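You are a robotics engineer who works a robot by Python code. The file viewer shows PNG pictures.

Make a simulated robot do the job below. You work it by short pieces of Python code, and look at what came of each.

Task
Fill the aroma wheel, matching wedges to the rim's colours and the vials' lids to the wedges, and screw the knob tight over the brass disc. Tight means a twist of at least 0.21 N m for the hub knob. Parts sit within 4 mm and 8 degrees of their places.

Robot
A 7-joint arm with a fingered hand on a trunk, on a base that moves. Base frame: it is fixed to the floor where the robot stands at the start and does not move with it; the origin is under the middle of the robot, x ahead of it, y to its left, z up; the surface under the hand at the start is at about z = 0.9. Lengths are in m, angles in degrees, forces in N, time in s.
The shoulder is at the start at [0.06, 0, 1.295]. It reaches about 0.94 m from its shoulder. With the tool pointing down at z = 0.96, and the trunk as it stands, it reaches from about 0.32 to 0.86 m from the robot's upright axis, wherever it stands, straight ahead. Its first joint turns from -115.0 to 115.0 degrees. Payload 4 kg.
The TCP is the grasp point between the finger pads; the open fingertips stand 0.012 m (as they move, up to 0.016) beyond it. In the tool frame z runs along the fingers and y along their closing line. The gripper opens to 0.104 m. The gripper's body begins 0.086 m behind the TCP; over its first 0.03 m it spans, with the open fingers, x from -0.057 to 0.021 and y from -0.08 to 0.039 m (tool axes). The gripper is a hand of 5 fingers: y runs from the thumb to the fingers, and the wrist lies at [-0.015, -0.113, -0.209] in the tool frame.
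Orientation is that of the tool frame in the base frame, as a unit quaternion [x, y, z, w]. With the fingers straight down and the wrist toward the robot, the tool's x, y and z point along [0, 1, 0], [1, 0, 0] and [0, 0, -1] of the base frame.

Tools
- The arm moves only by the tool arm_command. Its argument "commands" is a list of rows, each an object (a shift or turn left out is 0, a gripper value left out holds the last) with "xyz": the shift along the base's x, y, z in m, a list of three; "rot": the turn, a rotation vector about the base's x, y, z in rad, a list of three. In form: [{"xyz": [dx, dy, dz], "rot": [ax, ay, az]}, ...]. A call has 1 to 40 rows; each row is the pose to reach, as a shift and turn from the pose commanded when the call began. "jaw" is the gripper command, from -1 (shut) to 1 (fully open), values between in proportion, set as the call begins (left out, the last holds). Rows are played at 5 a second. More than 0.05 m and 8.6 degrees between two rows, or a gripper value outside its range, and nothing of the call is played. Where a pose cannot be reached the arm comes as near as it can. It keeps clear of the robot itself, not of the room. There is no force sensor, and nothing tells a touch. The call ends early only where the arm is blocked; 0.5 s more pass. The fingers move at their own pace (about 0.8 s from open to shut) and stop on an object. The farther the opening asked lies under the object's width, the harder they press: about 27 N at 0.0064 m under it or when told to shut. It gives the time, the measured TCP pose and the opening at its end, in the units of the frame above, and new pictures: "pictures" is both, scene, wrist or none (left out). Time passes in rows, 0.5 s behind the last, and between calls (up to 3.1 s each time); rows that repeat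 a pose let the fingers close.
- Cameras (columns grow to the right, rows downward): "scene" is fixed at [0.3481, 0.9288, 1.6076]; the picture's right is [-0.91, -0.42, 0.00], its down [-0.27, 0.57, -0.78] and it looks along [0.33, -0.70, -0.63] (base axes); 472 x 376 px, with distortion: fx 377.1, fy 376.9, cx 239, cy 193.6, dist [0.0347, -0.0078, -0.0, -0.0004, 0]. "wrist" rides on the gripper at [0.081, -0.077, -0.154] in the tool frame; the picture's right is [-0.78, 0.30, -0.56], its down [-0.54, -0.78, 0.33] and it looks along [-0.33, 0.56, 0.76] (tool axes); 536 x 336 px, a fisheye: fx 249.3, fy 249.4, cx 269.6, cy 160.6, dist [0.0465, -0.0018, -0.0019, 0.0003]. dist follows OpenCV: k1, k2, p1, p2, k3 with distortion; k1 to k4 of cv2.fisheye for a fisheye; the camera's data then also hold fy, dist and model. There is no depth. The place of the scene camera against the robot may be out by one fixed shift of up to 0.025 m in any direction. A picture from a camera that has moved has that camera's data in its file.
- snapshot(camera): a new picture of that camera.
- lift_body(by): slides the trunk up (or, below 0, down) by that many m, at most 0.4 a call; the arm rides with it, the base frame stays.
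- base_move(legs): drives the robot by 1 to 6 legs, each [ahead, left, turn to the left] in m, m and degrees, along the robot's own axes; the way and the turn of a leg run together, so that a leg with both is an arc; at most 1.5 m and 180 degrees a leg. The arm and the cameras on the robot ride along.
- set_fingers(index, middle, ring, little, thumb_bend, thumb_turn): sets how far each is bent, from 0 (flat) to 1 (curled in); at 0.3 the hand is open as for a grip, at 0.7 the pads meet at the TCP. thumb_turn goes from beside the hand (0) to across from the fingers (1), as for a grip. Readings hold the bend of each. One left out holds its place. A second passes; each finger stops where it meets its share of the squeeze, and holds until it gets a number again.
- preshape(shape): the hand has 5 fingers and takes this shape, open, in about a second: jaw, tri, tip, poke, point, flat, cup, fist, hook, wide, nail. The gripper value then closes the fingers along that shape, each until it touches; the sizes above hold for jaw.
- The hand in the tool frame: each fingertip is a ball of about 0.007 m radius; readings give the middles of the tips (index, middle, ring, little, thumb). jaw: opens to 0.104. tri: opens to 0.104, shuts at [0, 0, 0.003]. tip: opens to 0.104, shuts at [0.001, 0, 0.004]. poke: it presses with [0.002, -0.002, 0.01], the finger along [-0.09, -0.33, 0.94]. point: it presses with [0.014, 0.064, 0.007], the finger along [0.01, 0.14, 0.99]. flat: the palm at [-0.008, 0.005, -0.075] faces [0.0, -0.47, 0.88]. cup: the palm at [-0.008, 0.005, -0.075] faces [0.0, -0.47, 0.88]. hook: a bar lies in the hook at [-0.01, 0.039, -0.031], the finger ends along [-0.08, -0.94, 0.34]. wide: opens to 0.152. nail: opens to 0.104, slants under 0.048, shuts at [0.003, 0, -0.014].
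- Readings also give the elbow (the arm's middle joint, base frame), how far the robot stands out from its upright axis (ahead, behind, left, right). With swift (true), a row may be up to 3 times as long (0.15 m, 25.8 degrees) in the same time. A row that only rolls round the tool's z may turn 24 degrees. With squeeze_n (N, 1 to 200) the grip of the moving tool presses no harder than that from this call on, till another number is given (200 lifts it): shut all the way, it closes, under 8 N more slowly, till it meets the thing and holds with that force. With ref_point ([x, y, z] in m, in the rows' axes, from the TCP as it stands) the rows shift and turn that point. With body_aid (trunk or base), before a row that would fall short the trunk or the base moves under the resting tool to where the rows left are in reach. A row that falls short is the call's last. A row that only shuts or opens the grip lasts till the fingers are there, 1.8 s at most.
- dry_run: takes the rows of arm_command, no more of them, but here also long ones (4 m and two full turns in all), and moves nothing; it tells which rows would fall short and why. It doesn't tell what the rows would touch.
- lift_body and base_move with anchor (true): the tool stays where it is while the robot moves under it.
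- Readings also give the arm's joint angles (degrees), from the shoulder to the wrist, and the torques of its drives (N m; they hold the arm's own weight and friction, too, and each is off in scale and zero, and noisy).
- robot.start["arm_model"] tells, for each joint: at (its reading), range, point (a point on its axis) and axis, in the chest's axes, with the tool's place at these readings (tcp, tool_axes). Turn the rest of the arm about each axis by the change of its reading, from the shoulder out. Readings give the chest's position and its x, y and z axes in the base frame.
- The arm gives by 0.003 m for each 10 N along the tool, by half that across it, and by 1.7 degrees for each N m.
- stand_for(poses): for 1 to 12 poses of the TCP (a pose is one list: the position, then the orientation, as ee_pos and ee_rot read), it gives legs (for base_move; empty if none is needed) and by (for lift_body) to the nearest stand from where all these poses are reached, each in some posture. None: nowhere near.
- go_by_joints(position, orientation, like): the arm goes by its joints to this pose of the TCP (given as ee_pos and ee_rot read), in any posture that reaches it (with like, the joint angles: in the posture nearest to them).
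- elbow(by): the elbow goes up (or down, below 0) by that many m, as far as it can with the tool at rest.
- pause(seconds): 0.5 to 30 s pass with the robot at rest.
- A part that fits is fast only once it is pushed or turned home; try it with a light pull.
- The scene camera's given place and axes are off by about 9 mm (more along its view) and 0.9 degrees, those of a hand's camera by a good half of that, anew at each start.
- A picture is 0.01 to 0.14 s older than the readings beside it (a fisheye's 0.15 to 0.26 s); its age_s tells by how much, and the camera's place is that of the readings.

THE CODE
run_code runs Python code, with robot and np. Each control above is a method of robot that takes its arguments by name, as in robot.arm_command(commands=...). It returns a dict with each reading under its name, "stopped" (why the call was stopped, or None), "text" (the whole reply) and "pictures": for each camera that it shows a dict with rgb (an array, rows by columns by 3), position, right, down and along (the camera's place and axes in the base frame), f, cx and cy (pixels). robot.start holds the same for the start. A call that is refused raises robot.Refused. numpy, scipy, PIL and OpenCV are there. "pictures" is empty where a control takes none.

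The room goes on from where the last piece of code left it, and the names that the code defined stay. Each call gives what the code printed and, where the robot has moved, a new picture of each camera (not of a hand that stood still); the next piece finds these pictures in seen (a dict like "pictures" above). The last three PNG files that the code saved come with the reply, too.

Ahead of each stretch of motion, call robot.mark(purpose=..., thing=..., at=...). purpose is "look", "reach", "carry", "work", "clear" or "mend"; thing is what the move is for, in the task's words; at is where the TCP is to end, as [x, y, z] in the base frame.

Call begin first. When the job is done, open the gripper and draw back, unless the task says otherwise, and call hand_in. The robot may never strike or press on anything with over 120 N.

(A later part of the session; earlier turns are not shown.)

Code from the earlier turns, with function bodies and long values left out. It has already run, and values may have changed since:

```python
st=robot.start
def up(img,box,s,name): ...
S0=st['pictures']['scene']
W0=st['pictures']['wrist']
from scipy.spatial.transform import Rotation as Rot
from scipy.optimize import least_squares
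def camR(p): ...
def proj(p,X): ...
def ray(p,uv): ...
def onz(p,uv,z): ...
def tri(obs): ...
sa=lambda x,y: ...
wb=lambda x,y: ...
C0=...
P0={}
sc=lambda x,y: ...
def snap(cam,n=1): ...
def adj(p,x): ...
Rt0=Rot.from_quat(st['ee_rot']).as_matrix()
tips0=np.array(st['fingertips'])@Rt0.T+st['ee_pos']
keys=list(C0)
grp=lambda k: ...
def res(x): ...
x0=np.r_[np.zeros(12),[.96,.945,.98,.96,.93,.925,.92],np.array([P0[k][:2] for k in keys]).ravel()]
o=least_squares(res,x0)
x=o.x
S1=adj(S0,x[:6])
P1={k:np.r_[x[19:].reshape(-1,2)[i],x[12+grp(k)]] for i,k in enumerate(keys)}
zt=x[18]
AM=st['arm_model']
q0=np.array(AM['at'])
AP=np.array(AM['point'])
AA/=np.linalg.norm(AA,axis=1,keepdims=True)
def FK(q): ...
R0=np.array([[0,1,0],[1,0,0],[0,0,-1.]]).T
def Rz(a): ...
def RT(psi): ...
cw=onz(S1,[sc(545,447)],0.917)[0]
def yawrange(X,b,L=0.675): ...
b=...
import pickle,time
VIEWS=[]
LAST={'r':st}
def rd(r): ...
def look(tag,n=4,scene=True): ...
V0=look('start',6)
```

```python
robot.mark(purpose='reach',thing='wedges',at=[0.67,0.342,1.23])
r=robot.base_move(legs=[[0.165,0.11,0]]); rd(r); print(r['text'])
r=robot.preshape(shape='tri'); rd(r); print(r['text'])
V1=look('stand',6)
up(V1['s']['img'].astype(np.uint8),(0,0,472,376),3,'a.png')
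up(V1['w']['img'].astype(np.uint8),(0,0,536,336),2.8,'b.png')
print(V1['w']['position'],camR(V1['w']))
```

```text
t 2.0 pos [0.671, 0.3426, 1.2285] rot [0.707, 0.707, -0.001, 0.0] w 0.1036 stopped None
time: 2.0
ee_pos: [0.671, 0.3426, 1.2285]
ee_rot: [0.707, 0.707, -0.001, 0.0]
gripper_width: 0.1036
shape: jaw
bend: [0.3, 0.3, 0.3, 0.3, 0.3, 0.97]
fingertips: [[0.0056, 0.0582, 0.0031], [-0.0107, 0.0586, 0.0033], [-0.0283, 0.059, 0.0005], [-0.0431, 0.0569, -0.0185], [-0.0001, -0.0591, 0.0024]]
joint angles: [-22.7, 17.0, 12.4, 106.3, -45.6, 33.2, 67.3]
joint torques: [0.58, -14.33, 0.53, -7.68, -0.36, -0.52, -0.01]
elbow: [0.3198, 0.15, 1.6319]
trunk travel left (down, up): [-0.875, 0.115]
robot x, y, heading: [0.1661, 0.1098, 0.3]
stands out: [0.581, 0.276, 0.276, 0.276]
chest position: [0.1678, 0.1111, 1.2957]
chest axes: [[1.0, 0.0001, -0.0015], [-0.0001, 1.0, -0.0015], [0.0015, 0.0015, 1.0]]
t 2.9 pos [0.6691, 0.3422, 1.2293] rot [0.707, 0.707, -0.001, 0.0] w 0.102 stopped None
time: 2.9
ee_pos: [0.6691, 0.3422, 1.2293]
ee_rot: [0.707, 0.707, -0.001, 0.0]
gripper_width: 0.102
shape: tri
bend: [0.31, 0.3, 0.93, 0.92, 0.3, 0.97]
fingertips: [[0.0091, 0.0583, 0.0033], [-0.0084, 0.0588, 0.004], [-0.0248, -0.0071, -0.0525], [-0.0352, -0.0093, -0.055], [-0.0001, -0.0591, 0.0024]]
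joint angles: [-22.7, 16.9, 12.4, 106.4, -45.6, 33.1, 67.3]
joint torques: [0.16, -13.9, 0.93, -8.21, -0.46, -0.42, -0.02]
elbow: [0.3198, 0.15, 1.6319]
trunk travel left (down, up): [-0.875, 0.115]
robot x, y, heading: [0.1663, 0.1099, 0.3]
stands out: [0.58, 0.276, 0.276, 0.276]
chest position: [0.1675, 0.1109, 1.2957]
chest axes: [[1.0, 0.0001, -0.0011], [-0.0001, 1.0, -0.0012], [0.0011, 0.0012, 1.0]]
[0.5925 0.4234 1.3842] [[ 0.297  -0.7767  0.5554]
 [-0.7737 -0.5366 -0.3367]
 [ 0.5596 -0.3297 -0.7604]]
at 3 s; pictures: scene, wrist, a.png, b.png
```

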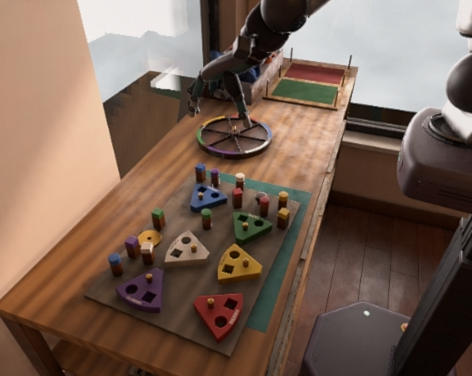

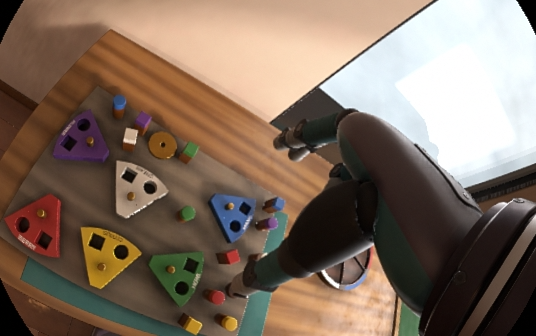

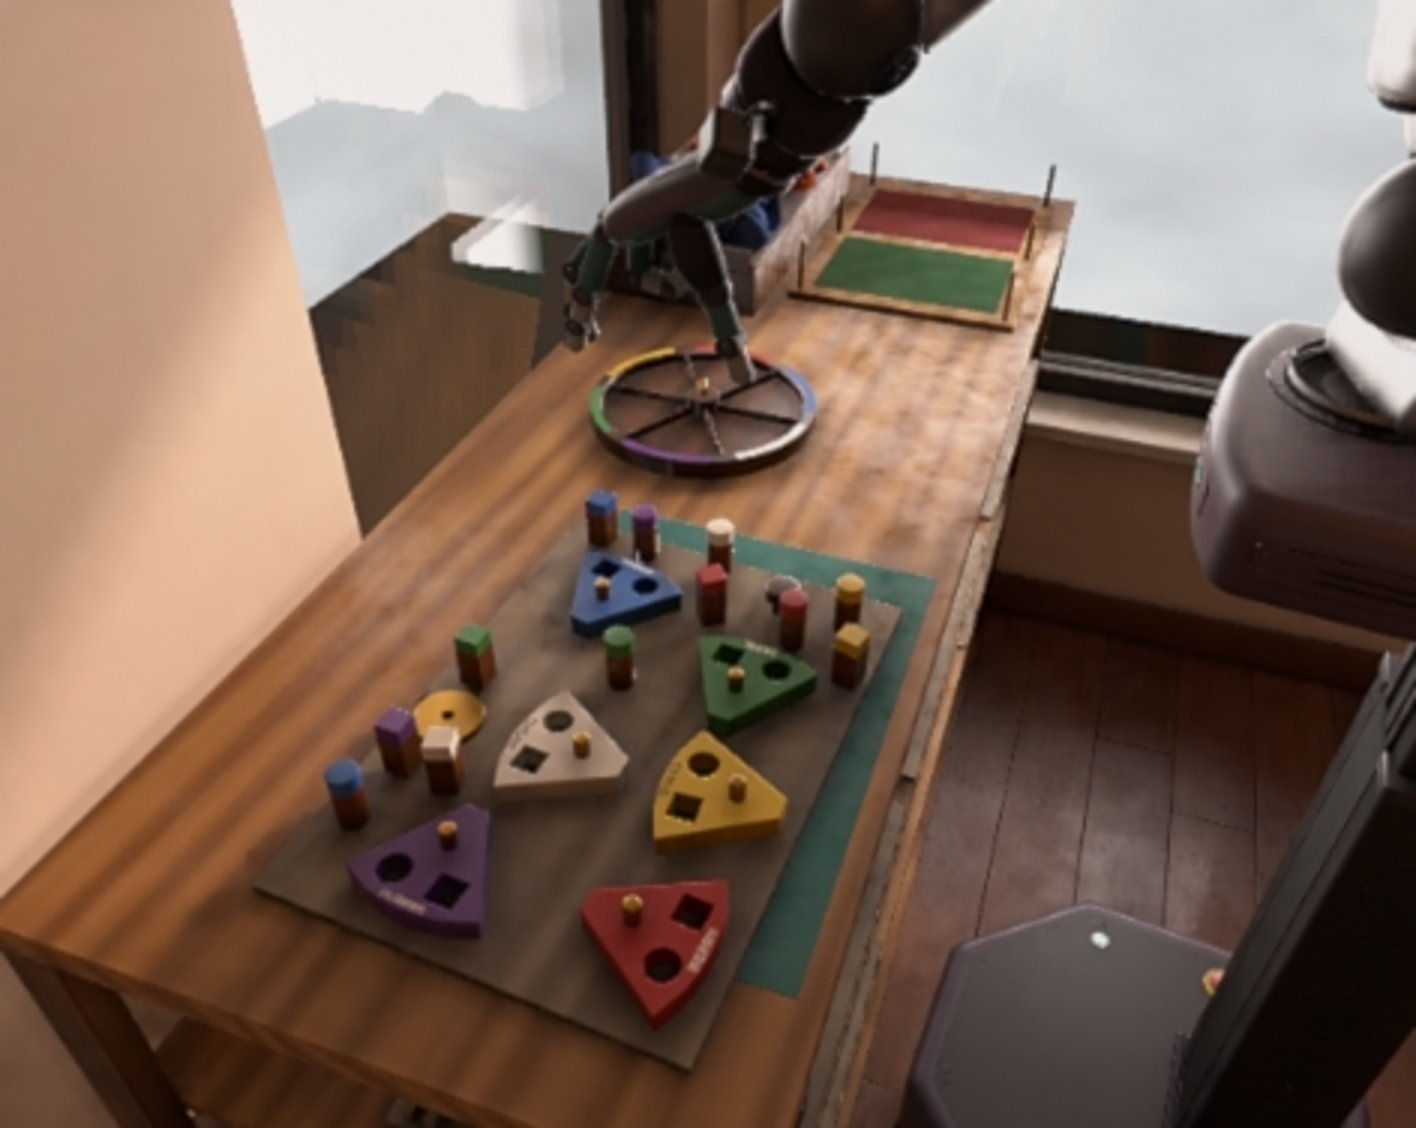

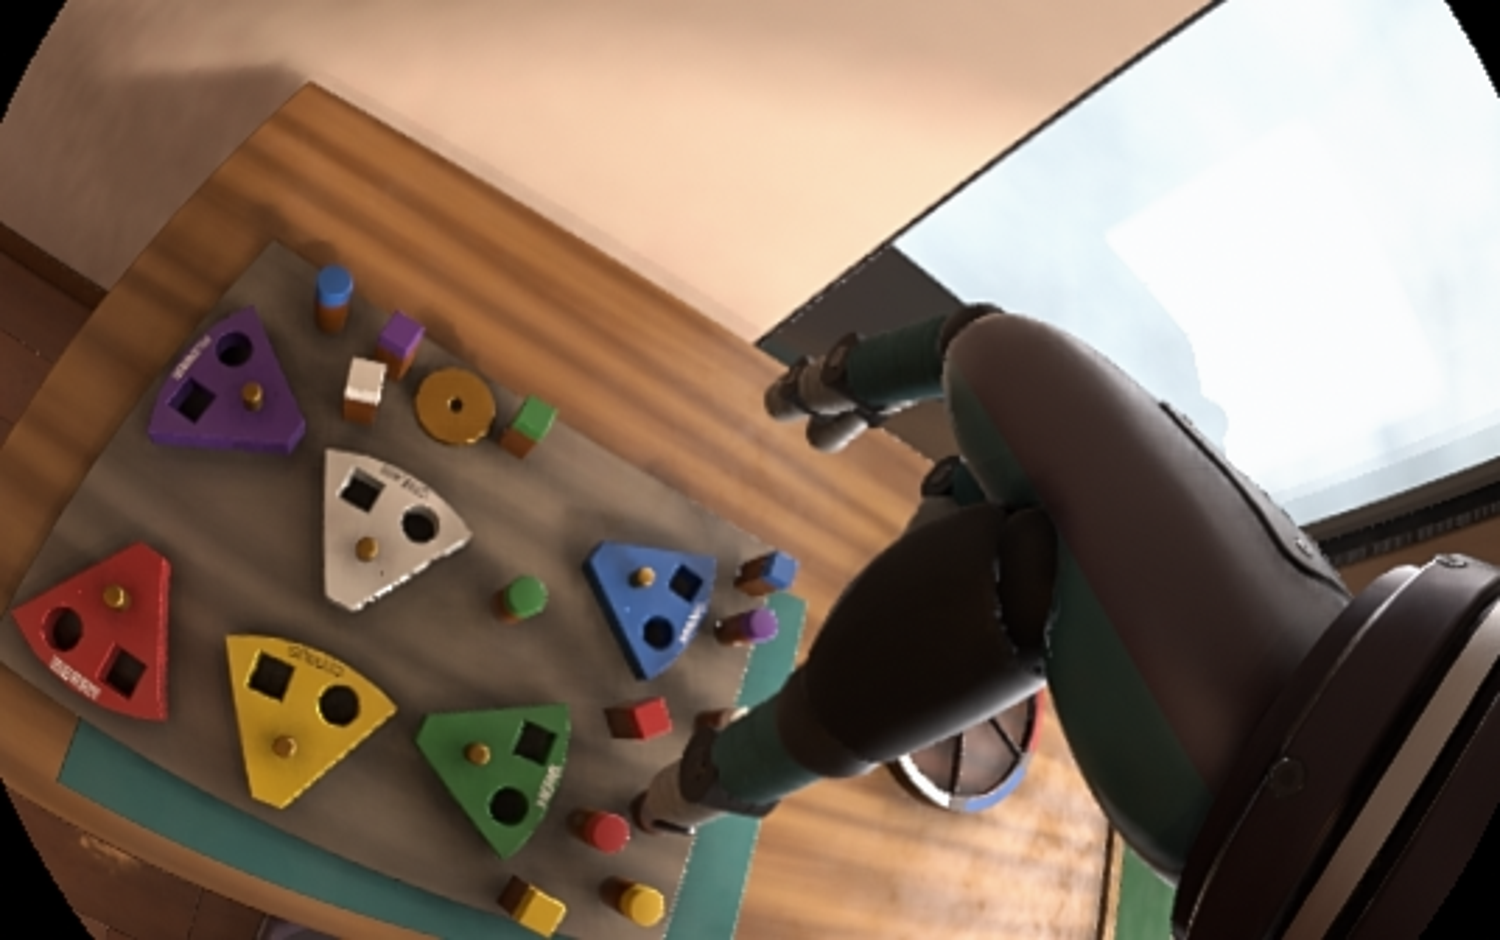

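```python
src = r'''
import numpy as np, cv2
from scipy.spatial.transform import Rotation as Rot
from scipy.ndimage import map_coordinates, gaussian_filter1d
from PIL import Image, ImageDraw
def rv(v):
    th=np.sqrt(v[0]**2+v[1]**2+v[2]**2)
    K=np.array([[0,-v[2],v[1]],[v[2],0,-v[0]],[-v[1],v[0],0]])
    if th<1e-9: return np.eye(3)+K
    return np.eye(3)+np.sin(th)/th*K+(1-np.cos(th))/th**2*K@K
def rz(a):
    c,s=np.cos(a),np.sin(a); return np.array([[c,-s,0],[s,c,0],[0,0,1.]])
def pq(intr,Q):
    d=intr['dist']
    if intr['model']=='fisheye':
        r=np.hypot(Q[:,0],Q[:,1]); th=np.arctan2(r,Q[:,2]); t2=th*th
        s=th*(1+t2*(d[0]+t2*(d[1]+t2*(d[2]+t2*d[3]))))/np.maximum(r,1e-12); x=Q[:,0]*s;y=Q[:,1]*s
    else:
        a=Q[:,0]/Q[:,2];b=Q[:,1]/Q[:,2];r2=a*a+b*b;k=1+d[0]*r2+d[1]*r2**2+d[4]*r2**3
        x=a*k+2*d[2]*a*b+d[3]*(r2+2*a*a); y=b*k+d[2]*(r2+2*b*b)+2*d[3]*a*b
    return np.stack([intr['f']*x+intr['cx'],intr['fy']*y+intr['cy']],1)
def seg(a,b,n,m=0.12):
    a=np.asarray(a,float);b=np.asarray(b,float);t=np.linspace(m,1-m,n)[:,None]
    return a+(b-a)*t, np.tile((b-a)/np.linalg.norm(b-a),(n,1))
def arc(cx,cy,r,z,n,a0=0,a1=None):
    a=np.linspace(0,2*np.pi,n,endpoint=False) if a1 is None else np.linspace(a0,a1,n)
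    return np.c_[cx+r*np.cos(a),cy+r*np.sin(a),np.full(n,z)], np.c_[-np.sin(a),np.cos(a),np.zeros(n)]
def sqc(cx,cy,s,phi): 
    a=phi+np.pi/4+np.arange(4)*np.pi/2; return np.c_[cx+s*2**.5*np.cos(a),cy+s*2**.5*np.sin(a)]
def sq(cx,cy,s,phi,z,n):
    c=sqc(cx,cy,s,phi); return [seg([*c[i],z],[*c[(i+1)%4],z],n,.2) for i in range(4)]
def sil(cx,cy,r,z0,z1,n,C):
    a=np.arctan2(C[1]-cy,C[0]-cx); d=max(np.hypot(C[1]-cy,C[0]-cx),r*1.01); b=np.arccos(r/d)
    return [seg([cx+r*np.cos(a+s*b),cy+r*np.sin(a+s*b),z0],[cx+r*np.cos(a+s*b),cy+r*np.sin(a+s*b),z1],n,.2) for s in(1,-1)]
def ngon(cx,cy,r,n=16):
    a=np.arange(n)*2*np.pi/n; return np.c_[cx+r*np.cos(a),cy+r*np.sin(a)]
def prism(poly,z0,z1):
    e=np.roll(poly,-1,0)-poly; n=np.c_[e[:,1],-e[:,0]]; n/=np.linalg.norm(n,axis=1,keepdims=True)
    N=np.r_[np.c_[n,np.zeros(len(n))],[[0,0,1],[0,0,-1]]]; return N,np.r_[(n*poly).sum(1),z1,-z0]
def hits(C,X,N,d,shrink=0.0005):
    D=X-C; den=D@N.T; num=(d-shrink)-N@C
    with np.errstate(divide='ignore',invalid='ignore'): t=num/den
    t0=np.where(den<0,t,-1e9).max(1); t1=np.where(den>0,t,1e9).min(1)
    return (t0<t1)&(t0<1)&(t1>0)
def wcorn(s):
    Ro,xi,g=s['Ro'],s['xi'],s['g']; ao=np.pi/6-np.arcsin(g/Ro); yi=xi*np.tan(np.pi/6)-g/np.cos(np.pi/6)
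    return ao,yi
def curves(ty,s,C):
    L=[]
    if ty=='wedge':
        ao,yi=wcorn(s);Ro,xi,h=s['Ro'],s['xi'],s['h']
        for z,nm in((h,'top'),(0,'bot')):
            L+=[(nm,arc(0,0,Ro,z,20,-ao*.92,ao*.92)),(nm,seg([xi,-yi,z],[xi,yi,z],3,.25))]
            for k in(1,-1): L.append((nm,seg([xi,k*yi,z],[Ro*np.cos(ao),k*Ro*np.sin(ao),z],18,.06)))
        L.append(('hole',arc(s['rx'],s['ry'],s['rr'],h,20)))
        L+=[('hole',c) for c in sq(s['sx'],s['sy'],s['ss'],s['sphi'],h,5)]
        L.append(('pin',arc(s['px'],0,s['pr'],h+s['ph'],10)))
        L+=[('pin',c) for c in sil(s['px'],0,s['pr'],h,h+s['ph'],4,C)]
    elif ty=='vr':
        L+=[('top',arc(0,0,s['l'],s['h'],24)),('lid',arc(0,0,s['l'],s['h']-s['lh'],24)),('bot',arc(0,0,s['b'],0,24))]
        L+=[('lids',c) for c in sil(0,0,s['l'],s['h']-s['lh'],s['h'],3,C)]+[('side',c) for c in sil(0,0,s['b'],0,s['h']-s['lh'],7,C)]
    elif ty=='vs':
        for nm,r,z in(('top',s['l'],s['h']),('lid',s['l'],s['h']-s['lh']),('bot',s['b'],0)): L+=[(nm,c) for c in sq(0,0,r,0,z,5)]
        for nm,r,z0,z1,n in(('lids',s['l'],s['h']-s['lh'],s['h'],3),('side',s['b'],0,s['h']-s['lh'],7)):
            L+=[(nm,seg([*c,z0],[*c,z1],n,.2)) for c in sqc(0,0,r,0)]
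    elif ty=='disc':
        L+=[('top',arc(0,0,s['r'],s['h'],40)),('bot',arc(0,0,s['r'],0,40)),('hole',arc(0,0,s['hr'],s['h'],10))]
    elif ty=='knob':
        L+=[('top',arc(0,0,s['r'],s['h'],30)),('lid',arc(0,0,s['r'],s['h']-s['lh'],30))]
        L+=[('bot',arc(0,0,s['b'],0,16))]+[('side',c) for c in sil(0,0,s['b'],0,s['h']-s['lh'],4,C)]
    elif ty=='mat':
        a,b=s['a'],s['b'];c=[(a,b),(-a,b),(-a,-b),(a,-b)]
        L+=[('top',seg([*c[i],0],[*c[(i+1)%4],0],40,.03)) for i in range(4)]
    elif ty=='wheel':
        for k in range(6):
            a=k*np.pi/3; ca=s['ca']
            L+=[('rimo',arc(0,0,s['Ro'],s['h'],14,a-ca*.9,a+ca*.9)),('rimi',arc(0,0,s['Ri'],s['h'],14,a-ca*.9,a+ca*.9))]
            for sg in(1,-1):
                u=np.array([np.cos(a+sg*ca),np.sin(a+sg*ca),0]);zz=np.array([0,0,s['h']]);L.append(('end',seg(u*s['Ri']+zz,u*s['Ro']+zz,2,.35)))
        L.append(('bot',arc(0,0,s['Rb'],0,72)))
    X=np.concatenate([c[0] for _,c in L]);T=np.concatenate([c[1] for _,c in L]);nm=np.concatenate([[n]*len(c[0]) for n,c in L])
    return X,T,nm
def solids(ty,s):
    if ty=='wedge':
        ao,yi=wcorn(s);a=np.linspace(-ao,ao,12)
        return [prism(np.r_[[[s['xi'],yi],[s['xi'],-yi]],np.c_[s['Ro']*np.cos(a),s['Ro']*np.sin(a)]],0,s['h']),prism(ngon(s['px'],0,s['pr']),s['h']-.001,s['h']+s['ph'])]
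    if ty=='vr': return [prism(ngon(0,0,s['b'],24),0,s['h']-.002),prism(ngon(0,0,s['l'],24),s['h']-s['lh'],s['h'])]
    if ty=='vs': return [prism(sqc(0,0,s['b'],0),0,s['h']-.002),prism(sqc(0,0,s['l'],0),s['h']-s['lh'],s['h'])]
    if ty=='disc': return [prism(ngon(0,0,s['r'],32),0,s['h'])]
    if ty=='knob': return [prism(ngon(0,0,s['b'],24),0,s['h']-.002),prism(ngon(0,0,s['r'],24),s['h']-s['lh'],s['h'])]
    if ty=='wheel': return [prism(ngon(0,0,s['Rb'],72),0,s['h']-.001)]
    return []
'''
open('geo.py','w').write(src); exec(src)
src2=r'''
PAR={}   # scalar parameters
PRI={}   # priors: name -> (mean, sigma)
def setp(pre,**kw):
    for k,v in kw.items(): PAR[pre+'.'+k]=float(v)
SK={}
def shape(ty): return {k:PAR[ty+'.'+k] for k in SK[ty]}
def defshape(ty,**kw): SK[ty]=list(kw); setp(ty,**kw)
def v6(pre): return np.array([PAR[pre+'.'+k] for k in 'xyzabc'])
def new6(pre,v=np.zeros(6)): setp(pre,**dict(zip('xyzabc',v)))
def k6(pre): return [pre+'.'+k for k in 'xyzabc']
CAMP=np.array([0.081,-0.077,-0.154])
def toolpose(v):
    d=v6('T'+v['id']); return v['tp']+d[:3], rv(d[3:])@v['tR']
def campose(v):
    if v['cam']=='s':
        d=v6('sc'); return v['p']['position']+d[:3], rv(d[3:])@v['R0']
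    t,R=toolpose(v); d=v6('he'); return t+R@(CAMP+d[:3]), R@rv(d[3:])@CAMR
def camkeys(v): return k6('sc') if v['cam']=='s' else k6('T'+v['id'])+k6('he')
def camdict(v):
    t,R=campose(v); q=dict(v['p']); q['position']=t; q['right'],q['down'],q['along']=R.T; return q
INST={}  # instance -> dict(ty, mode, z)
def inst(name,ty,x,y,yaw,zkey):
    INST[name]=dict(ty=ty,mode='flat',z=zkey); setp(name,x=x,y=y,c=yaw)
def instfree(name,ty,t,R,mode='free'):
    INST[name]=dict(ty=ty,mode=mode,R=R.copy()); new6(name,np.r_[t,0,0,0])
def objpose(n,v=None):
    I=INST[n]
    if I['mode']=='flat': return np.array([PAR[n+'.x'],PAR[n+'.y'],sum(PAR[k] for k in I['z'])]), rz(PAR[n+'.c'])
    d=v6(n); t,R=d[:3],rv(d[3:])@I['R']
    if I['mode']=='hand':
        tt,RR=toolpose(v); return tt+RR@t,RR@R
    return t,R
def objkeys(n,v):
    I=INST[n]; sk=[I['ty']+'.'+k for k in SK[I['ty']]]
    if I['mode']=='flat': return sk+[n+'.x',n+'.y',n+'.c']+list(I['z'])
    return sk+k6(n)+(k6('T'+v['id']) if I['mode']=='hand' else [])
def model(v,n,full=False):
    C,RC=campose(v); t,R=objpose(n,v); ty=INST[n]['ty']
    X,T,nm=curves(ty,shape(ty),R.T@(C-t)); W=X@R.T+t; uv=pq(v['p'],(W-C)@RC)
    if not full: return uv
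    u2=pq(v['p'],(W+1e-4*T@R.T-C)@RC); tt=u2-uv; ln=np.linalg.norm(tt,axis=1); tt/=np.maximum(ln,1e-12)[:,None]
    vis=(((W-C)@RC)[:,2]>0.01)
    for m in v['objs']:
        t2,R2=objpose(m,v); ty2=INST[m]['ty']
        if ty2=='wheel' and m!=n: continue
        for N,d in solids(ty2,shape(ty2)): vis&=~hits(R2.T@(C-t2),(W-t2)@R2,N,d,0.0004)
    H,Wd=v['img'].shape[:2]; vis&=(uv[:,0]>3)&(uv[:,1]>3)&(uv[:,0]<Wd-4)&(uv[:,1]<H-4)
    if v.get('mask') is not None:
        iu=np.clip(np.round(uv).astype(int),0,[Wd-1,H-1]); vis&=~v['mask'][iu[:,1],iu[:,0]]
    return uv,np.c_[-tt[:,1],tt[:,0]],vis,nm,ln
WT={}
def measure(v,n,rng=2.5,thr=7):
    uv,nr,vis,nm,ln=model(v,n,True); ty=INST[n]['ty']
    w0=np.array([WT.get((ty,k),1.) for k in nm]); idx=np.where(vis&(w0>0))[0]
    if len(idx)<4: return None
    s=np.arange(-rng-1,rng+1.01,.2); tt=np.c_[nr[idx,1],-nr[idx,0]]
    prof=0
    for o in(-.6,0,.6):
        Pp=uv[idx,None,:]+s[None,:,None]*nr[idx,None,:]+o*tt[:,None,:]
        prof=prof+np.stack([map_coordinates(v['spl'][c],[Pp[...,1],Pp[...,0]],order=3,prefilter=False,mode='mirror') for c in range(3)],-1)/3
    g=np.linalg.norm(gaussian_filter1d(prof,1.5,axis=1,order=1,mode='nearest')/.2,axis=2)
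    pk=(g[:,1:-1]>g[:,:-2])&(g[:,1:-1]>=g[:,2:])&(np.abs(s[1:-1])<=rng)
    sc_=np.where(pk,g[:,1:-1]*np.exp(-.5*(s[1:-1]/(rng*.6))**2),0); j=sc_.argmax(1)+1; ii=np.arange(len(idx))
    a,b,c=g[ii,j-1],g[ii,j],g[ii,j+1]; off=s[j]+.2*.5*(a-c)/np.minimum(a-2*b+c,-1e-9)
    ok=(sc_.max(1)>0)&(b>thr)
    if ok.sum()<4: return None
    w=np.clip(b/30,.25,1)*w0[idx]*np.clip(ln[idx]/np.percentile(ln[idx],80),.3,1)
    return dict(v=v,n=n,idx=idx[ok],nr=nr[idx][ok],pt=(uv[idx]+off[:,None]*nr[idx])[ok],w=w[ok],nm=nm[idx][ok])
def bres(b): return ((model(b['v'],b['n'])[b['idx']]-b['pt'])*b['nr']).sum(1)
def solve(blocks,free,extra=(),it=2,sig=0.5,c=0.5,cov=False):
    free=list(dict.fromkeys(free)); ix={k:i for i,k in enumerate(free)}; n=len(free)
    Js=[]
    for b in blocks:
        ks=[k for k in dict.fromkeys(camkeys(b['v'])+objkeys(b['n'],b['v'])) if k in ix]; r=bres(b); J=np.zeros((len(r),len(ks)))
        for j,k in enumerate(ks):
            PAR[k]+=1e-6; J[:,j]=(bres(b)-r)/1e-6; PAR[k]-=1e-6
        Js.append((np.array([ix[k] for k in ks],int),J,r,b['w']/sig))
    H0=np.eye(n)*1e0; g0=np.zeros(n)
    for k in free:
        if k in PRI: m,s=PRI[k]; H0[ix[k],ix[k]]+=1/s**2; g0[ix[k]]+=(PAR[k]-m)/s**2
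    for f,keys in extra:
        ks=[k for k in keys if k in ix]; r=f(); J=np.zeros((len(r),len(ks)))
        if not ks: continue
        for j,k in enumerate(ks):
            PAR[k]+=1e-6; J[:,j]=(f()-r)/1e-6; PAR[k]-=1e-6
        I=np.array([ix[k] for k in ks]); H0[np.ix_(I,I)]+=J.T@J; g0[I]+=J.T@r
    dx=np.zeros(n)
    for _ in range(5):
        H=H0.copy();g=g0.copy();rs=[]
        for I,J,r,w in Js:
            rr=r+J@dx[I]; ww=w*w/(1+(rr/c)**2); H[np.ix_(I,I)]+=J.T@(J*ww[:,None]); g[I]+=J.T@(ww*r); rs.append(rr)
        dx=-np.linalg.solve(H,g)
    for k in free: PAR[k]+=dx[ix[k]]
    rs=np.concatenate(rs) if rs else np.zeros(1)
    out=dict(med=np.median(np.abs(rs)),n=len(rs))
    if cov: out['sd']=dict(zip(free,np.sqrt(np.diag(np.linalg.inv(H)))))
    return out
def fit(views,free,extra=(),rngs=(3,2,1.5),only=None,verbose=True):
    for i,rg in enumerate(rngs):
        B=[measure(v,n,rg) for v in views for n in v['objs'] if (only is None or n in only) and n not in v.get('skip',())]; B=[b for b in B if b]
        o=solve(B,free,extra,c=max(.4,rg/4),cov=i==len(rngs)-1)
    if verbose: print('fit n',o['n'],'med px %.3f'%o['med'])
    o['B']=B; return o
def show(v,name,box=None,s=4,only=None,gam=1.0,draw=True):
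    H,W=v['img'].shape[:2]; box=box or (0,0,W,H); box=[int(round(b)) for b in box]
    im=Image.fromarray((255*(np.clip(v['img'],0,255)/255)**gam).astype(np.uint8)).crop(box); im=im.resize((int(im.width*s),int(im.height*s)),Image.BICUBIC); d=ImageDraw.Draw(im)
    if draw:
      for n in (only or v['objs']):
        uv,nr,vis,nm,ln=model(v,n,True)
        for p in (uv[vis]-box[:2]+.5)*s-.5: d.ellipse([p[0]-1,p[1]-1,p[0]+1,p[1]+1],fill=(0,255,255))
    if name: im.save(name)
    return im
from scipy.ndimage import spline_filter
def mkview(p,cam,id,objs,tp=None,tR=None,mask=None):
    v=dict(p={k:x for k,x in p.items() if k not in('rgb','img','r')},cam=cam,id=id,objs=list(objs),img=p['img'],mask=mask,R0=camR(p),tp=tp,tR=tR)
    v['spl']=[spline_filter(p['img'][...,c],3,mode='mirror') for c in range(3)]
    if tp is not None and 'T'+id+'.x' not in PAR: new6('T'+id)
    return v
'''
open('ba.py','w').write(src2); exec(src2)
Cn=np.array([[-0.78,0.30,-0.56],[-0.54,-0.78,0.33],[-0.33,0.56,0.76]]).T
CAMR=Rot.from_matrix(np.array([R0.T@camR(V0['w']),R0.T@camR(V1['w'])])).mean().as_matrix(); print(CAMR,Cn)
defshape('wedge',h=.02,Ro=.116,xi=.022,g=.002,rx=.089,ry=-.0223,rr=.0125,sx=.089,sy=.0223,ss=.0115,sphi=0,px=.055,pr=.0055,ph=.018)
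defshape('vr',h=.055,lh=.012,l=.011,b=.0105);defshape('vs',h=.055,lh=.012,l=.0105,b=.010)
defshape('disc',r=.028,h=.005,hr=.005);defshape('knob',r=.015,h=.028,lh=.012,b=.008);defshape('mat',a=.168,b=.24)
defshape('wheel',Ro=.131,Ri=.121,h=.017,ca=np.radians(25),Rb=.131)
PAR['zmat']=.909;PAR['ztab']=.901
COL=['purple','red','yellow','white','green','blue']
for c in COL:
    m=(P1['rh_'+c]+P1['sh_'+c])[:2]/2; e=(P1['sh_'+c]-P1['rh_'+c])[:2]; th=np.arctan2(e[1],e[0])-np.pi/2
    o=m-.089*np.array([np.cos(th),np.sin(th)]); inst('w_'+c,'wedge',*o,th,['zmat'])
    inst('vr_'+c,'vr',*P1['vr_'+c][:2],0,['zmat']); inst('vs_'+c,'vs',*P1['vs_'+c][:2],0,['zmat'])
inst('disc0','disc',*P1['disc'][:2],0,['zmat']);inst('knob0','knob',*P1['knob'][:2],0,['zmat']);inst('mat0','mat',.6845,.3945,np.radians(2),['zmat'])
inst('wheel0','wheel',.846,-.09,np.radians(36.5),['ztab'])
WORLD=list(INST)
new6('sc',np.r_[S1['position']-S0['position'],Rot.from_matrix(camR(S1)@camR(S0).T).as_rotvec()]); new6('he')
def polymask(polys,s,shape,dil=3):
    m=np.zeros(shape,np.uint8)
    for p in polys: cv2.fillPoly(m,[np.round(np.array(p)/s).astype(np.int32)],1)
    return cv2.dilate(m,np.ones((2*dil+1,2*dil+1),np.uint8))>0
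hm=polymask([[(760,390),(840,335),(985,295),(1170,395),(1350,585),(1500,540),(1500,940),(1170,940),(1075,765),(1040,690),(860,780),(690,838),(640,825),(640,790),(700,720),(800,660),(850,570),(930,460),(830,460),(770,425)]],2.8,(336,536))
hm0=hm|polymask([[(800,420),(960,400),(1000,510),(860,480)]],2.8,(336,536))
vS0=mkview(V0['s'],'s','s0',WORLD)
vW0=mkview(V0['w'],'w','0',WORLD,np.array([.5043,.2322,1.2298]),R0,hm0)
vW1=mkview(V1['w'],'w','1',WORLD,np.array([.6699,.3424,1.2295]),R0,hm)
show(vS0,'a.png',(70,100,330,370),5);show(vW0,'b.png',(0,0,380,280),4);show(vW1,'c.png',(0,70,380,336),4)
```

```text
[[-0.775  -0.5357 -0.3353]
 [ 0.2969 -0.7769  0.5552]
 [-0.5579  0.3307  0.7612]] [[-0.78 -0.54 -0.33]
 [ 0.3  -0.78  0.56]
 [-0.56  0.33  0.76]]
at 3 s; pictures: a.png, b.png, c.png
```

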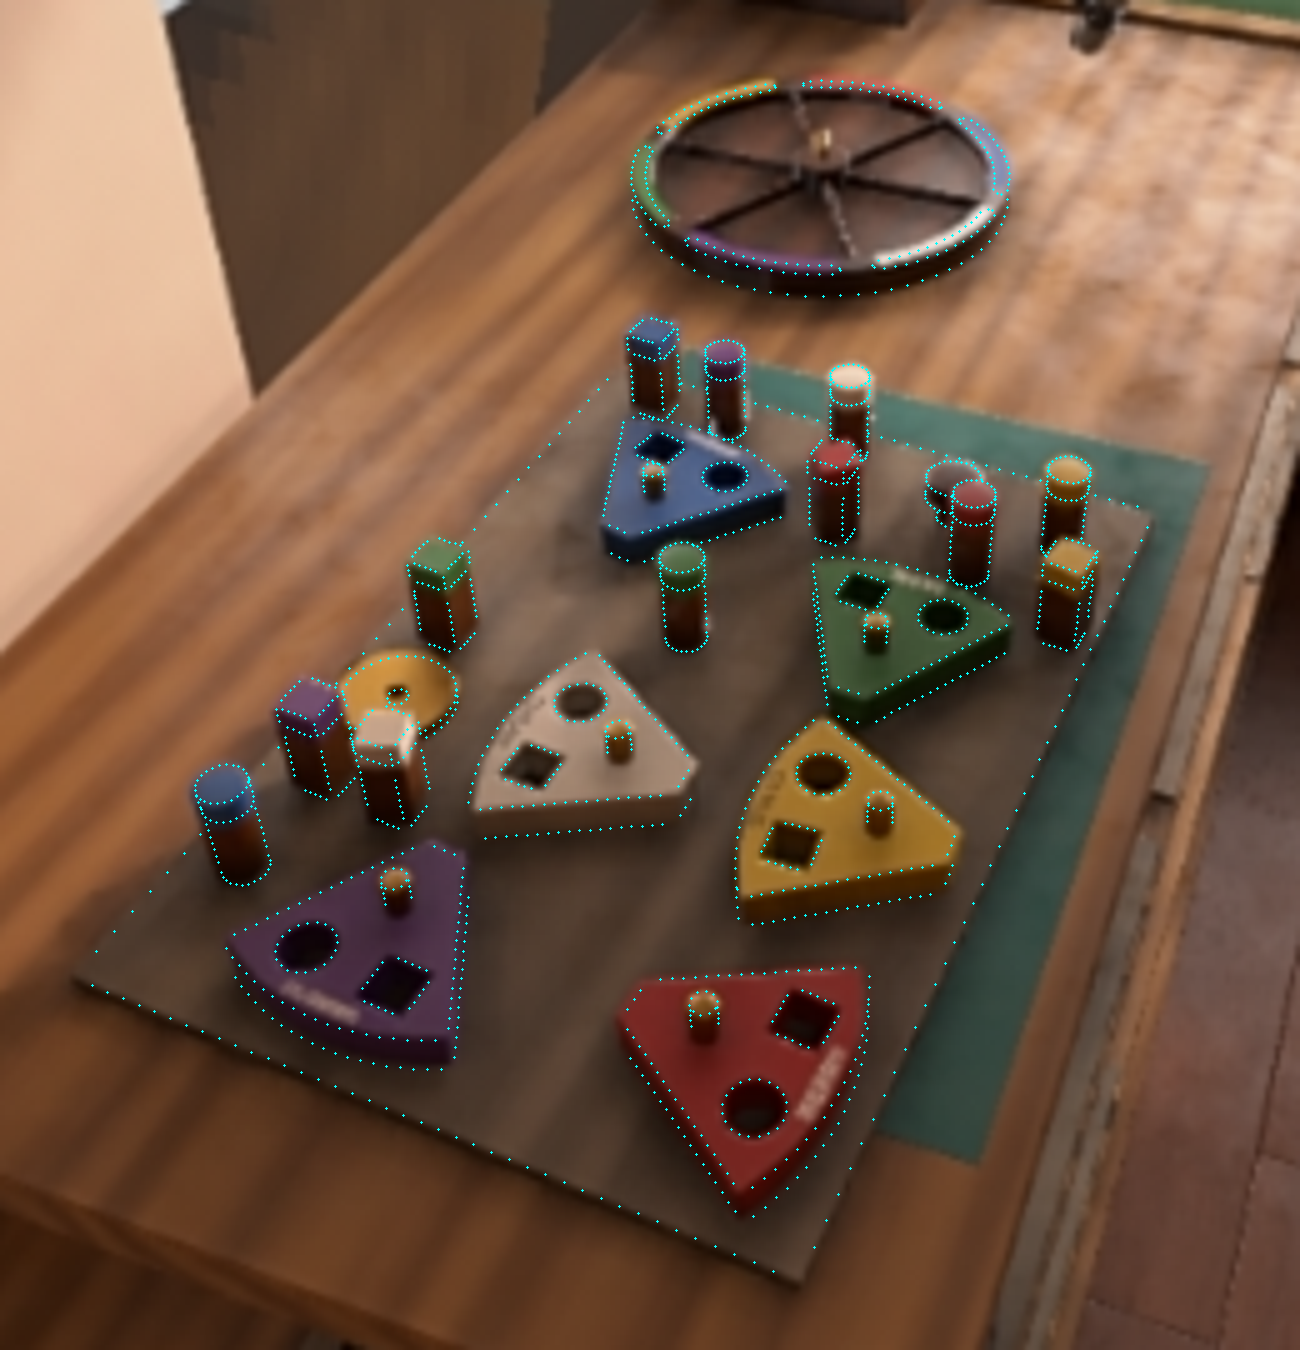

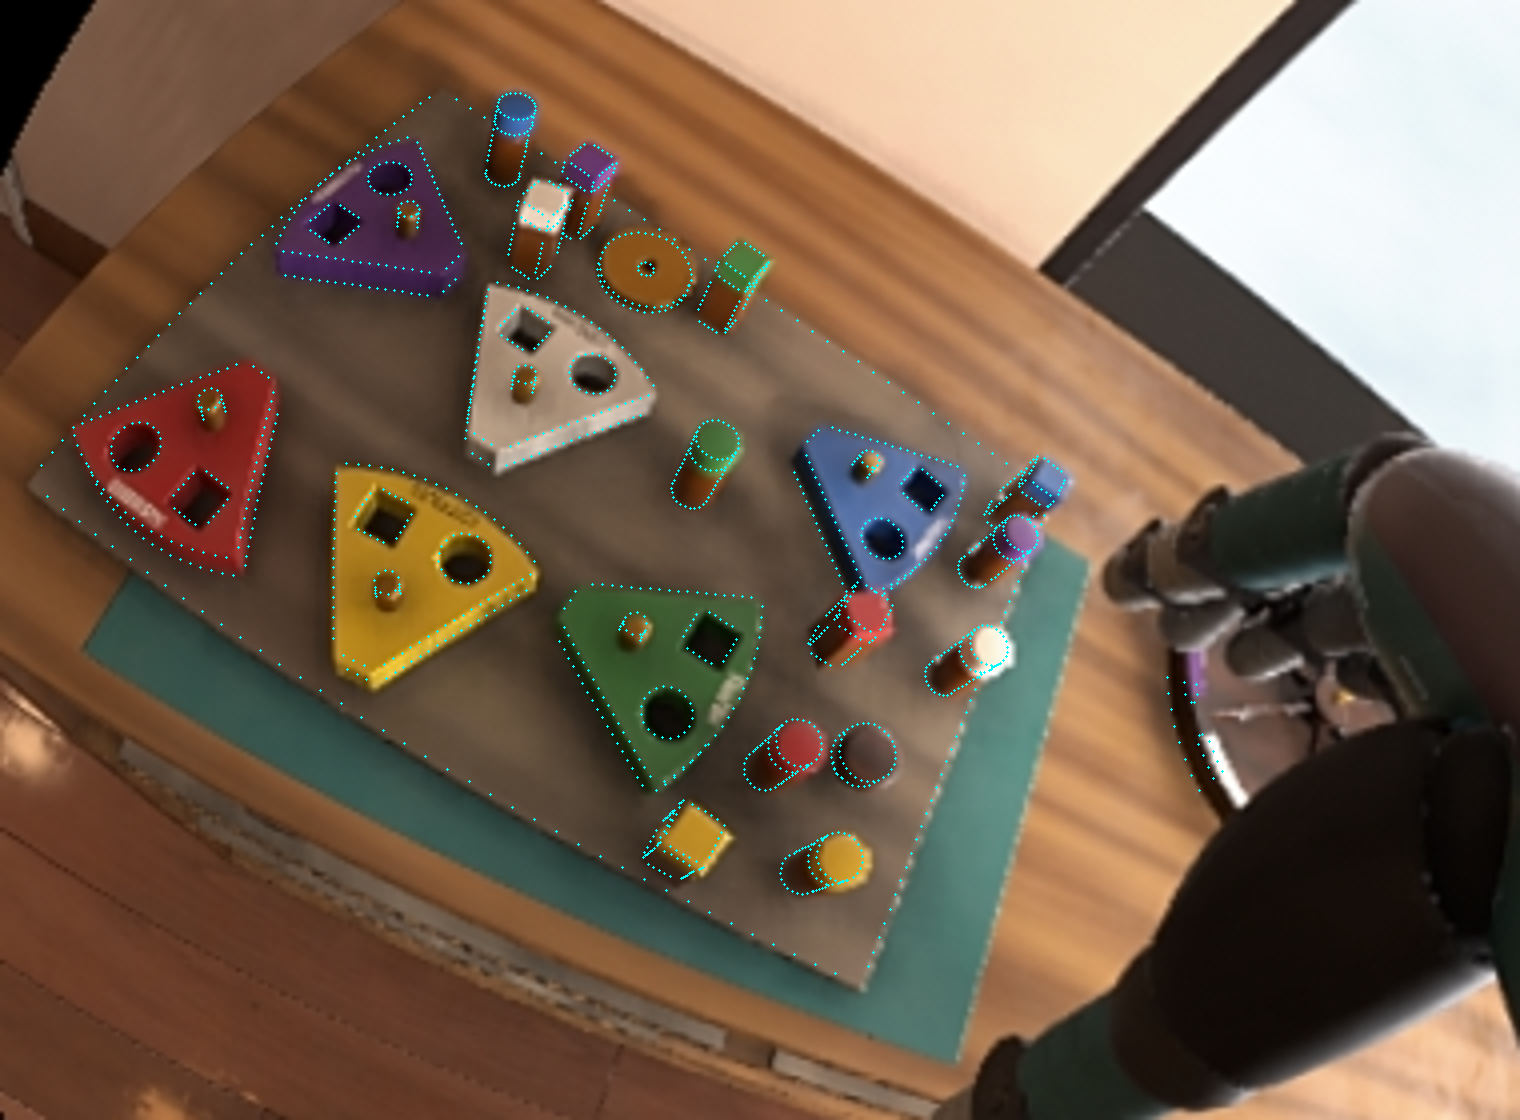

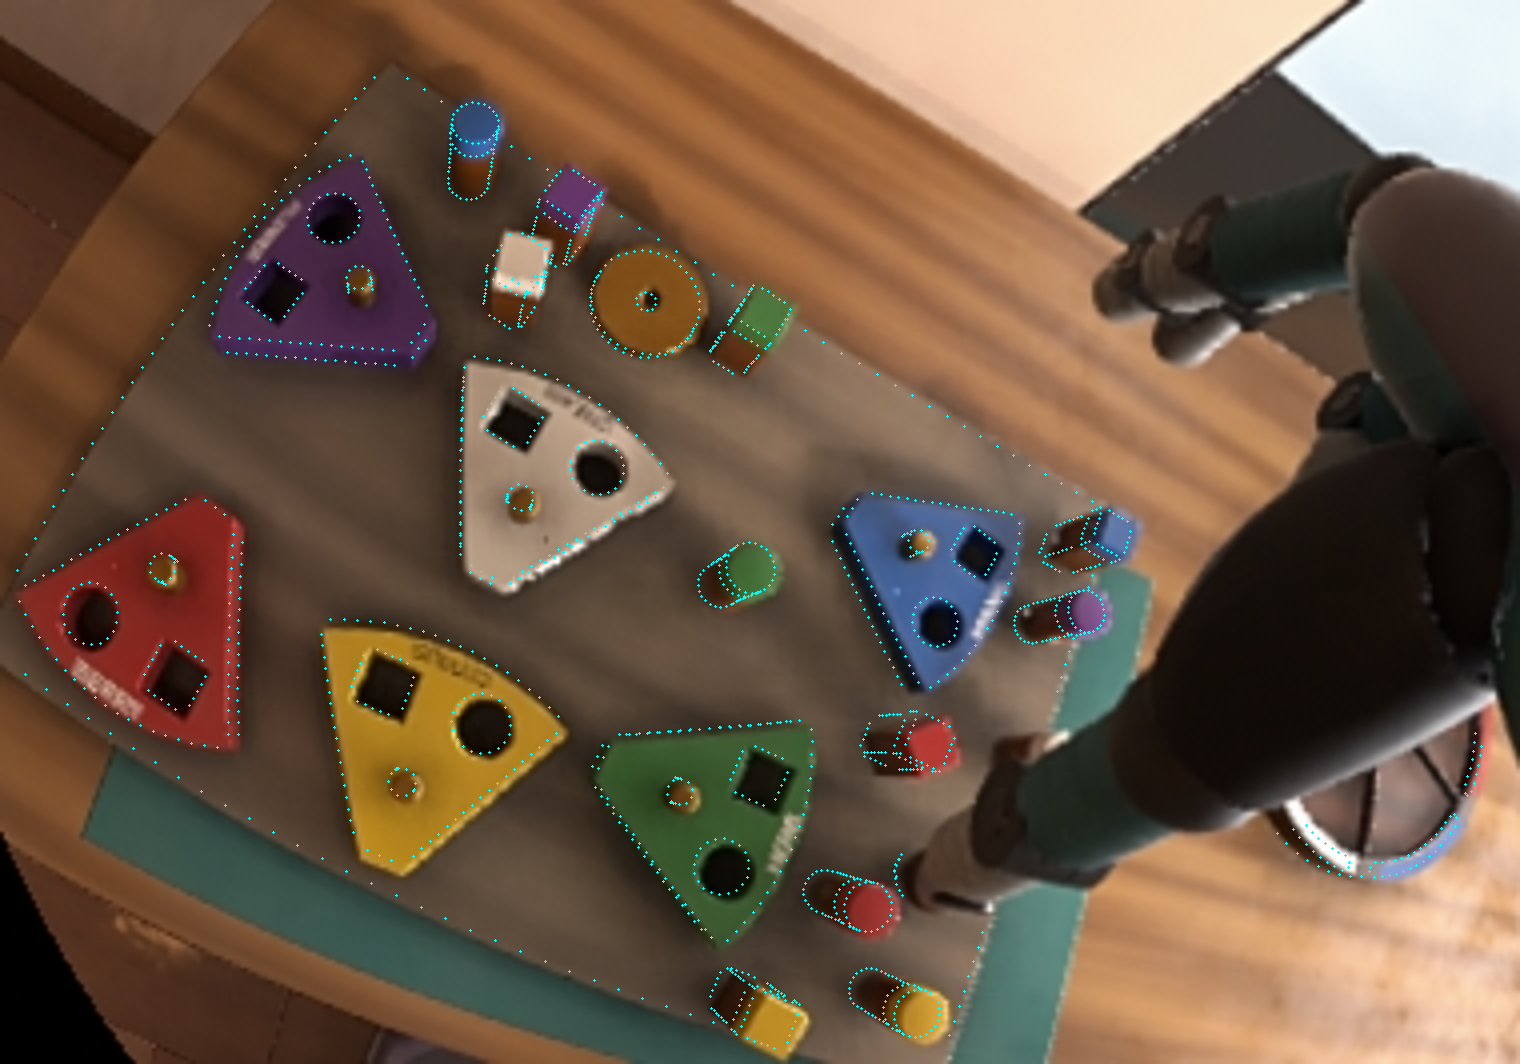

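```python
def pri6(pre,st_,sr,mean=np.zeros(6)):
    for i,k in enumerate(k6(pre)): PRI[k]=(mean[i],st_ if i<3 else sr)
pri6('sc',.015,.01);pri6('he',.003,.006);pri6('T0',.0006,.002);pri6('T1',.0006,.002)
def posekeys(n):
    I=INST[n]
    if I['mode']=='flat': return [n+'.x',n+'.y']+([n+'.c'] if I['ty'] in('wedge','vs','mat','wheel') else [])
    return k6(n)
def shapekeys(*tys): return [t+'.'+k for t in tys for k in SK[t] if t+'.'+k!='wedge.g']
for k in shapekeys(*SK): PRI[k]=(PAR[k],.1 if k[-3:] in('phi','.ca') else .003)
PRI['ztab']=(.901,.004)
VV=[vS0,vW0,vW1]
WN=[n for n in WORLD if n[:2] in('w_','vr')]
fit(VV,k6('he')+k6('T0')+k6('T1')+k6('sc'),rngs=(4,3,2),only=WN)
fit(VV,k6('he')+k6('T0')+k6('T1')+k6('sc')+['zmat']+sum([posekeys(n) for n in WN],[]),rngs=(3,2),only=WN)
def score(views,n):
    s=0
    for v in views:
        b=measure(v,n,1.5)
        if b: s+=(b['w']*np.exp(-(bres(b)/.5)**2)).sum()
    return s
def yawsearch(n,views,step=10):
    best=[]
    x,y=PAR[n+'.x'],PAR[n+'.y']
    for a in range(0,90,step):
        setp(n,x=x,y=y,c=np.radians(a)); fit(views,posekeys(n),only=[n],rngs=(2,1.5),verbose=False); best.append((score(views,n),PAR[n+'.x'],PAR[n+'.y'],PAR[n+'.c']))
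    b=max(best); setp(n,x=b[1],y=b[2],c=b[3]); print(n,np.degrees(b[3])%90,[round(q[0]) for q in best])
for c in COL: yawsearch('vs_'+c,VV,15)
allfree=lambda:k6('he')+k6('T0')+k6('T1')+k6('sc')+['zmat','ztab']+sum([posekeys(n) for n in WORLD],[])+shapekeys(*SK)
t0=time.time();o=fit(VV,allfree(),rngs=(2.5,2,1.5,1.5));print(time.time()-t0)
def rep(o,keys): print('  '.join('%s %.4f(%.1f)'%(k,PAR[k],1e3*o['sd'].get(k,0)) for k in keys))
rep(o,k6('he'));rep(o,k6('sc'));rep(o,k6('T0')+k6('T1'));rep(o,['zmat','ztab']+posekeys('wheel0'))
for t in SK: rep(o,shapekeys(t))
show(vS0,'a.png',(70,100,330,370),5);show(vW0,'b.png',(0,0,380,280),4);show(vW1,'c.png',(0,70,380,336),4)
```

```text
fit n 3752 med px 0.339
fit n 3761 med px 0.305
vs_purple 0.014526367651143346 [82, 77, 66, 38, 39, 83]
vs_red 43.52963369770839 [44, 46, 76, 79, 79, 75]
vs_yellow 74.4833328060717 [70, 62, 38, 55, 74, 71]
vs_white 22.262929598070244 [82, 83, 83, 76, 44, 47]
vs_green 4.318327047860279 [96, 96, 96, 46, 76, 96]
vs_blue 0.8595039488999558 [105, 104, 104, 52, 75, 103]
fit n 5928 med px 0.176
12.286387205123901
he.x -0.0006(2.9)  he.y -0.0000(2.9)  he.z 0.0014(2.5)  he.a 0.0001(1.8)  he.b 0.0013(1.7)  he.c 0.0034(3.5)
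sc.x 0.0008(3.7)  sc.y 0.0147(3.7)  sc.z -0.0170(3.0)  sc.a -0.0026(0.9)  sc.b 0.0134(1.1)  sc.c 0.0013(3.5)
T0.x -0.0002(0.5)  T0.y -0.0003(0.5)  T0.z -0.0000(0.5)  T0.a 0.0005(1.5)  T0.b -0.0009(1.5)  T0.c 0.0002(1.4)  T1.x 0.0002(0.5)  T1.y 0.0003(0.5)  T1.z -0.0000(0.5)  T1.a -0.0004(1.5)  T1.b 0.0009(1.5)  T1.c -0.0005(1.4)
zmat 0.9109(2.7)  ztab 0.9047(2.8)  wheel0.x 0.8400(3.8)  wheel0.y -0.0852(4.0)  wheel0.c 0.6902(6.5)
wedge.h 0.0198(0.2)  wedge.Ro 0.1147(0.4)  wedge.xi 0.0200(0.2)  wedge.rx 0.0896(0.3)  wedge.ry -0.0220(0.1)  wedge.rr 0.0123(0.1)  wedge.sx 0.0896(0.3)  wedge.sy 0.0221(0.1)  wedge.ss 0.0113(0.1)  wedge.sphi -0.0014(13.1)  wedge.px 0.0556(0.2)  wedge.pr 0.0062(0.1)  wedge.ph 0.0179(0.3)
vr.h 0.0535(0.3)  vr.lh 0.0145(0.3)  vr.l 0.0120(0.1)  vr.b 0.0111(0.1)
vs.h 0.0536(0.3)  vs.lh 0.0142(0.3)  vs.l 0.0109(0.1)  vs.b 0.0106(0.1)
disc.r 0.0288(0.2)  disc.h 0.0071(0.4)  disc.hr 0.0044(0.3)
knob.r 0.0135(0.2)  knob.h 0.0268(0.7)  knob.lh 0.0141(1.1)  knob.b 0.0088(0.5)
mat.a 0.1693(0.7)  mat.b 0.2402(0.9)
wheel.Ro 0.1235(0.6)  wheel.Ri 0.1232(0.6)  wheel.h 0.0174(0.9)  wheel.ca 0.4252(5.3)  wheel.Rb 0.1283(1.0)
at 3 s; pictures: a.png, b.png, c.png
```

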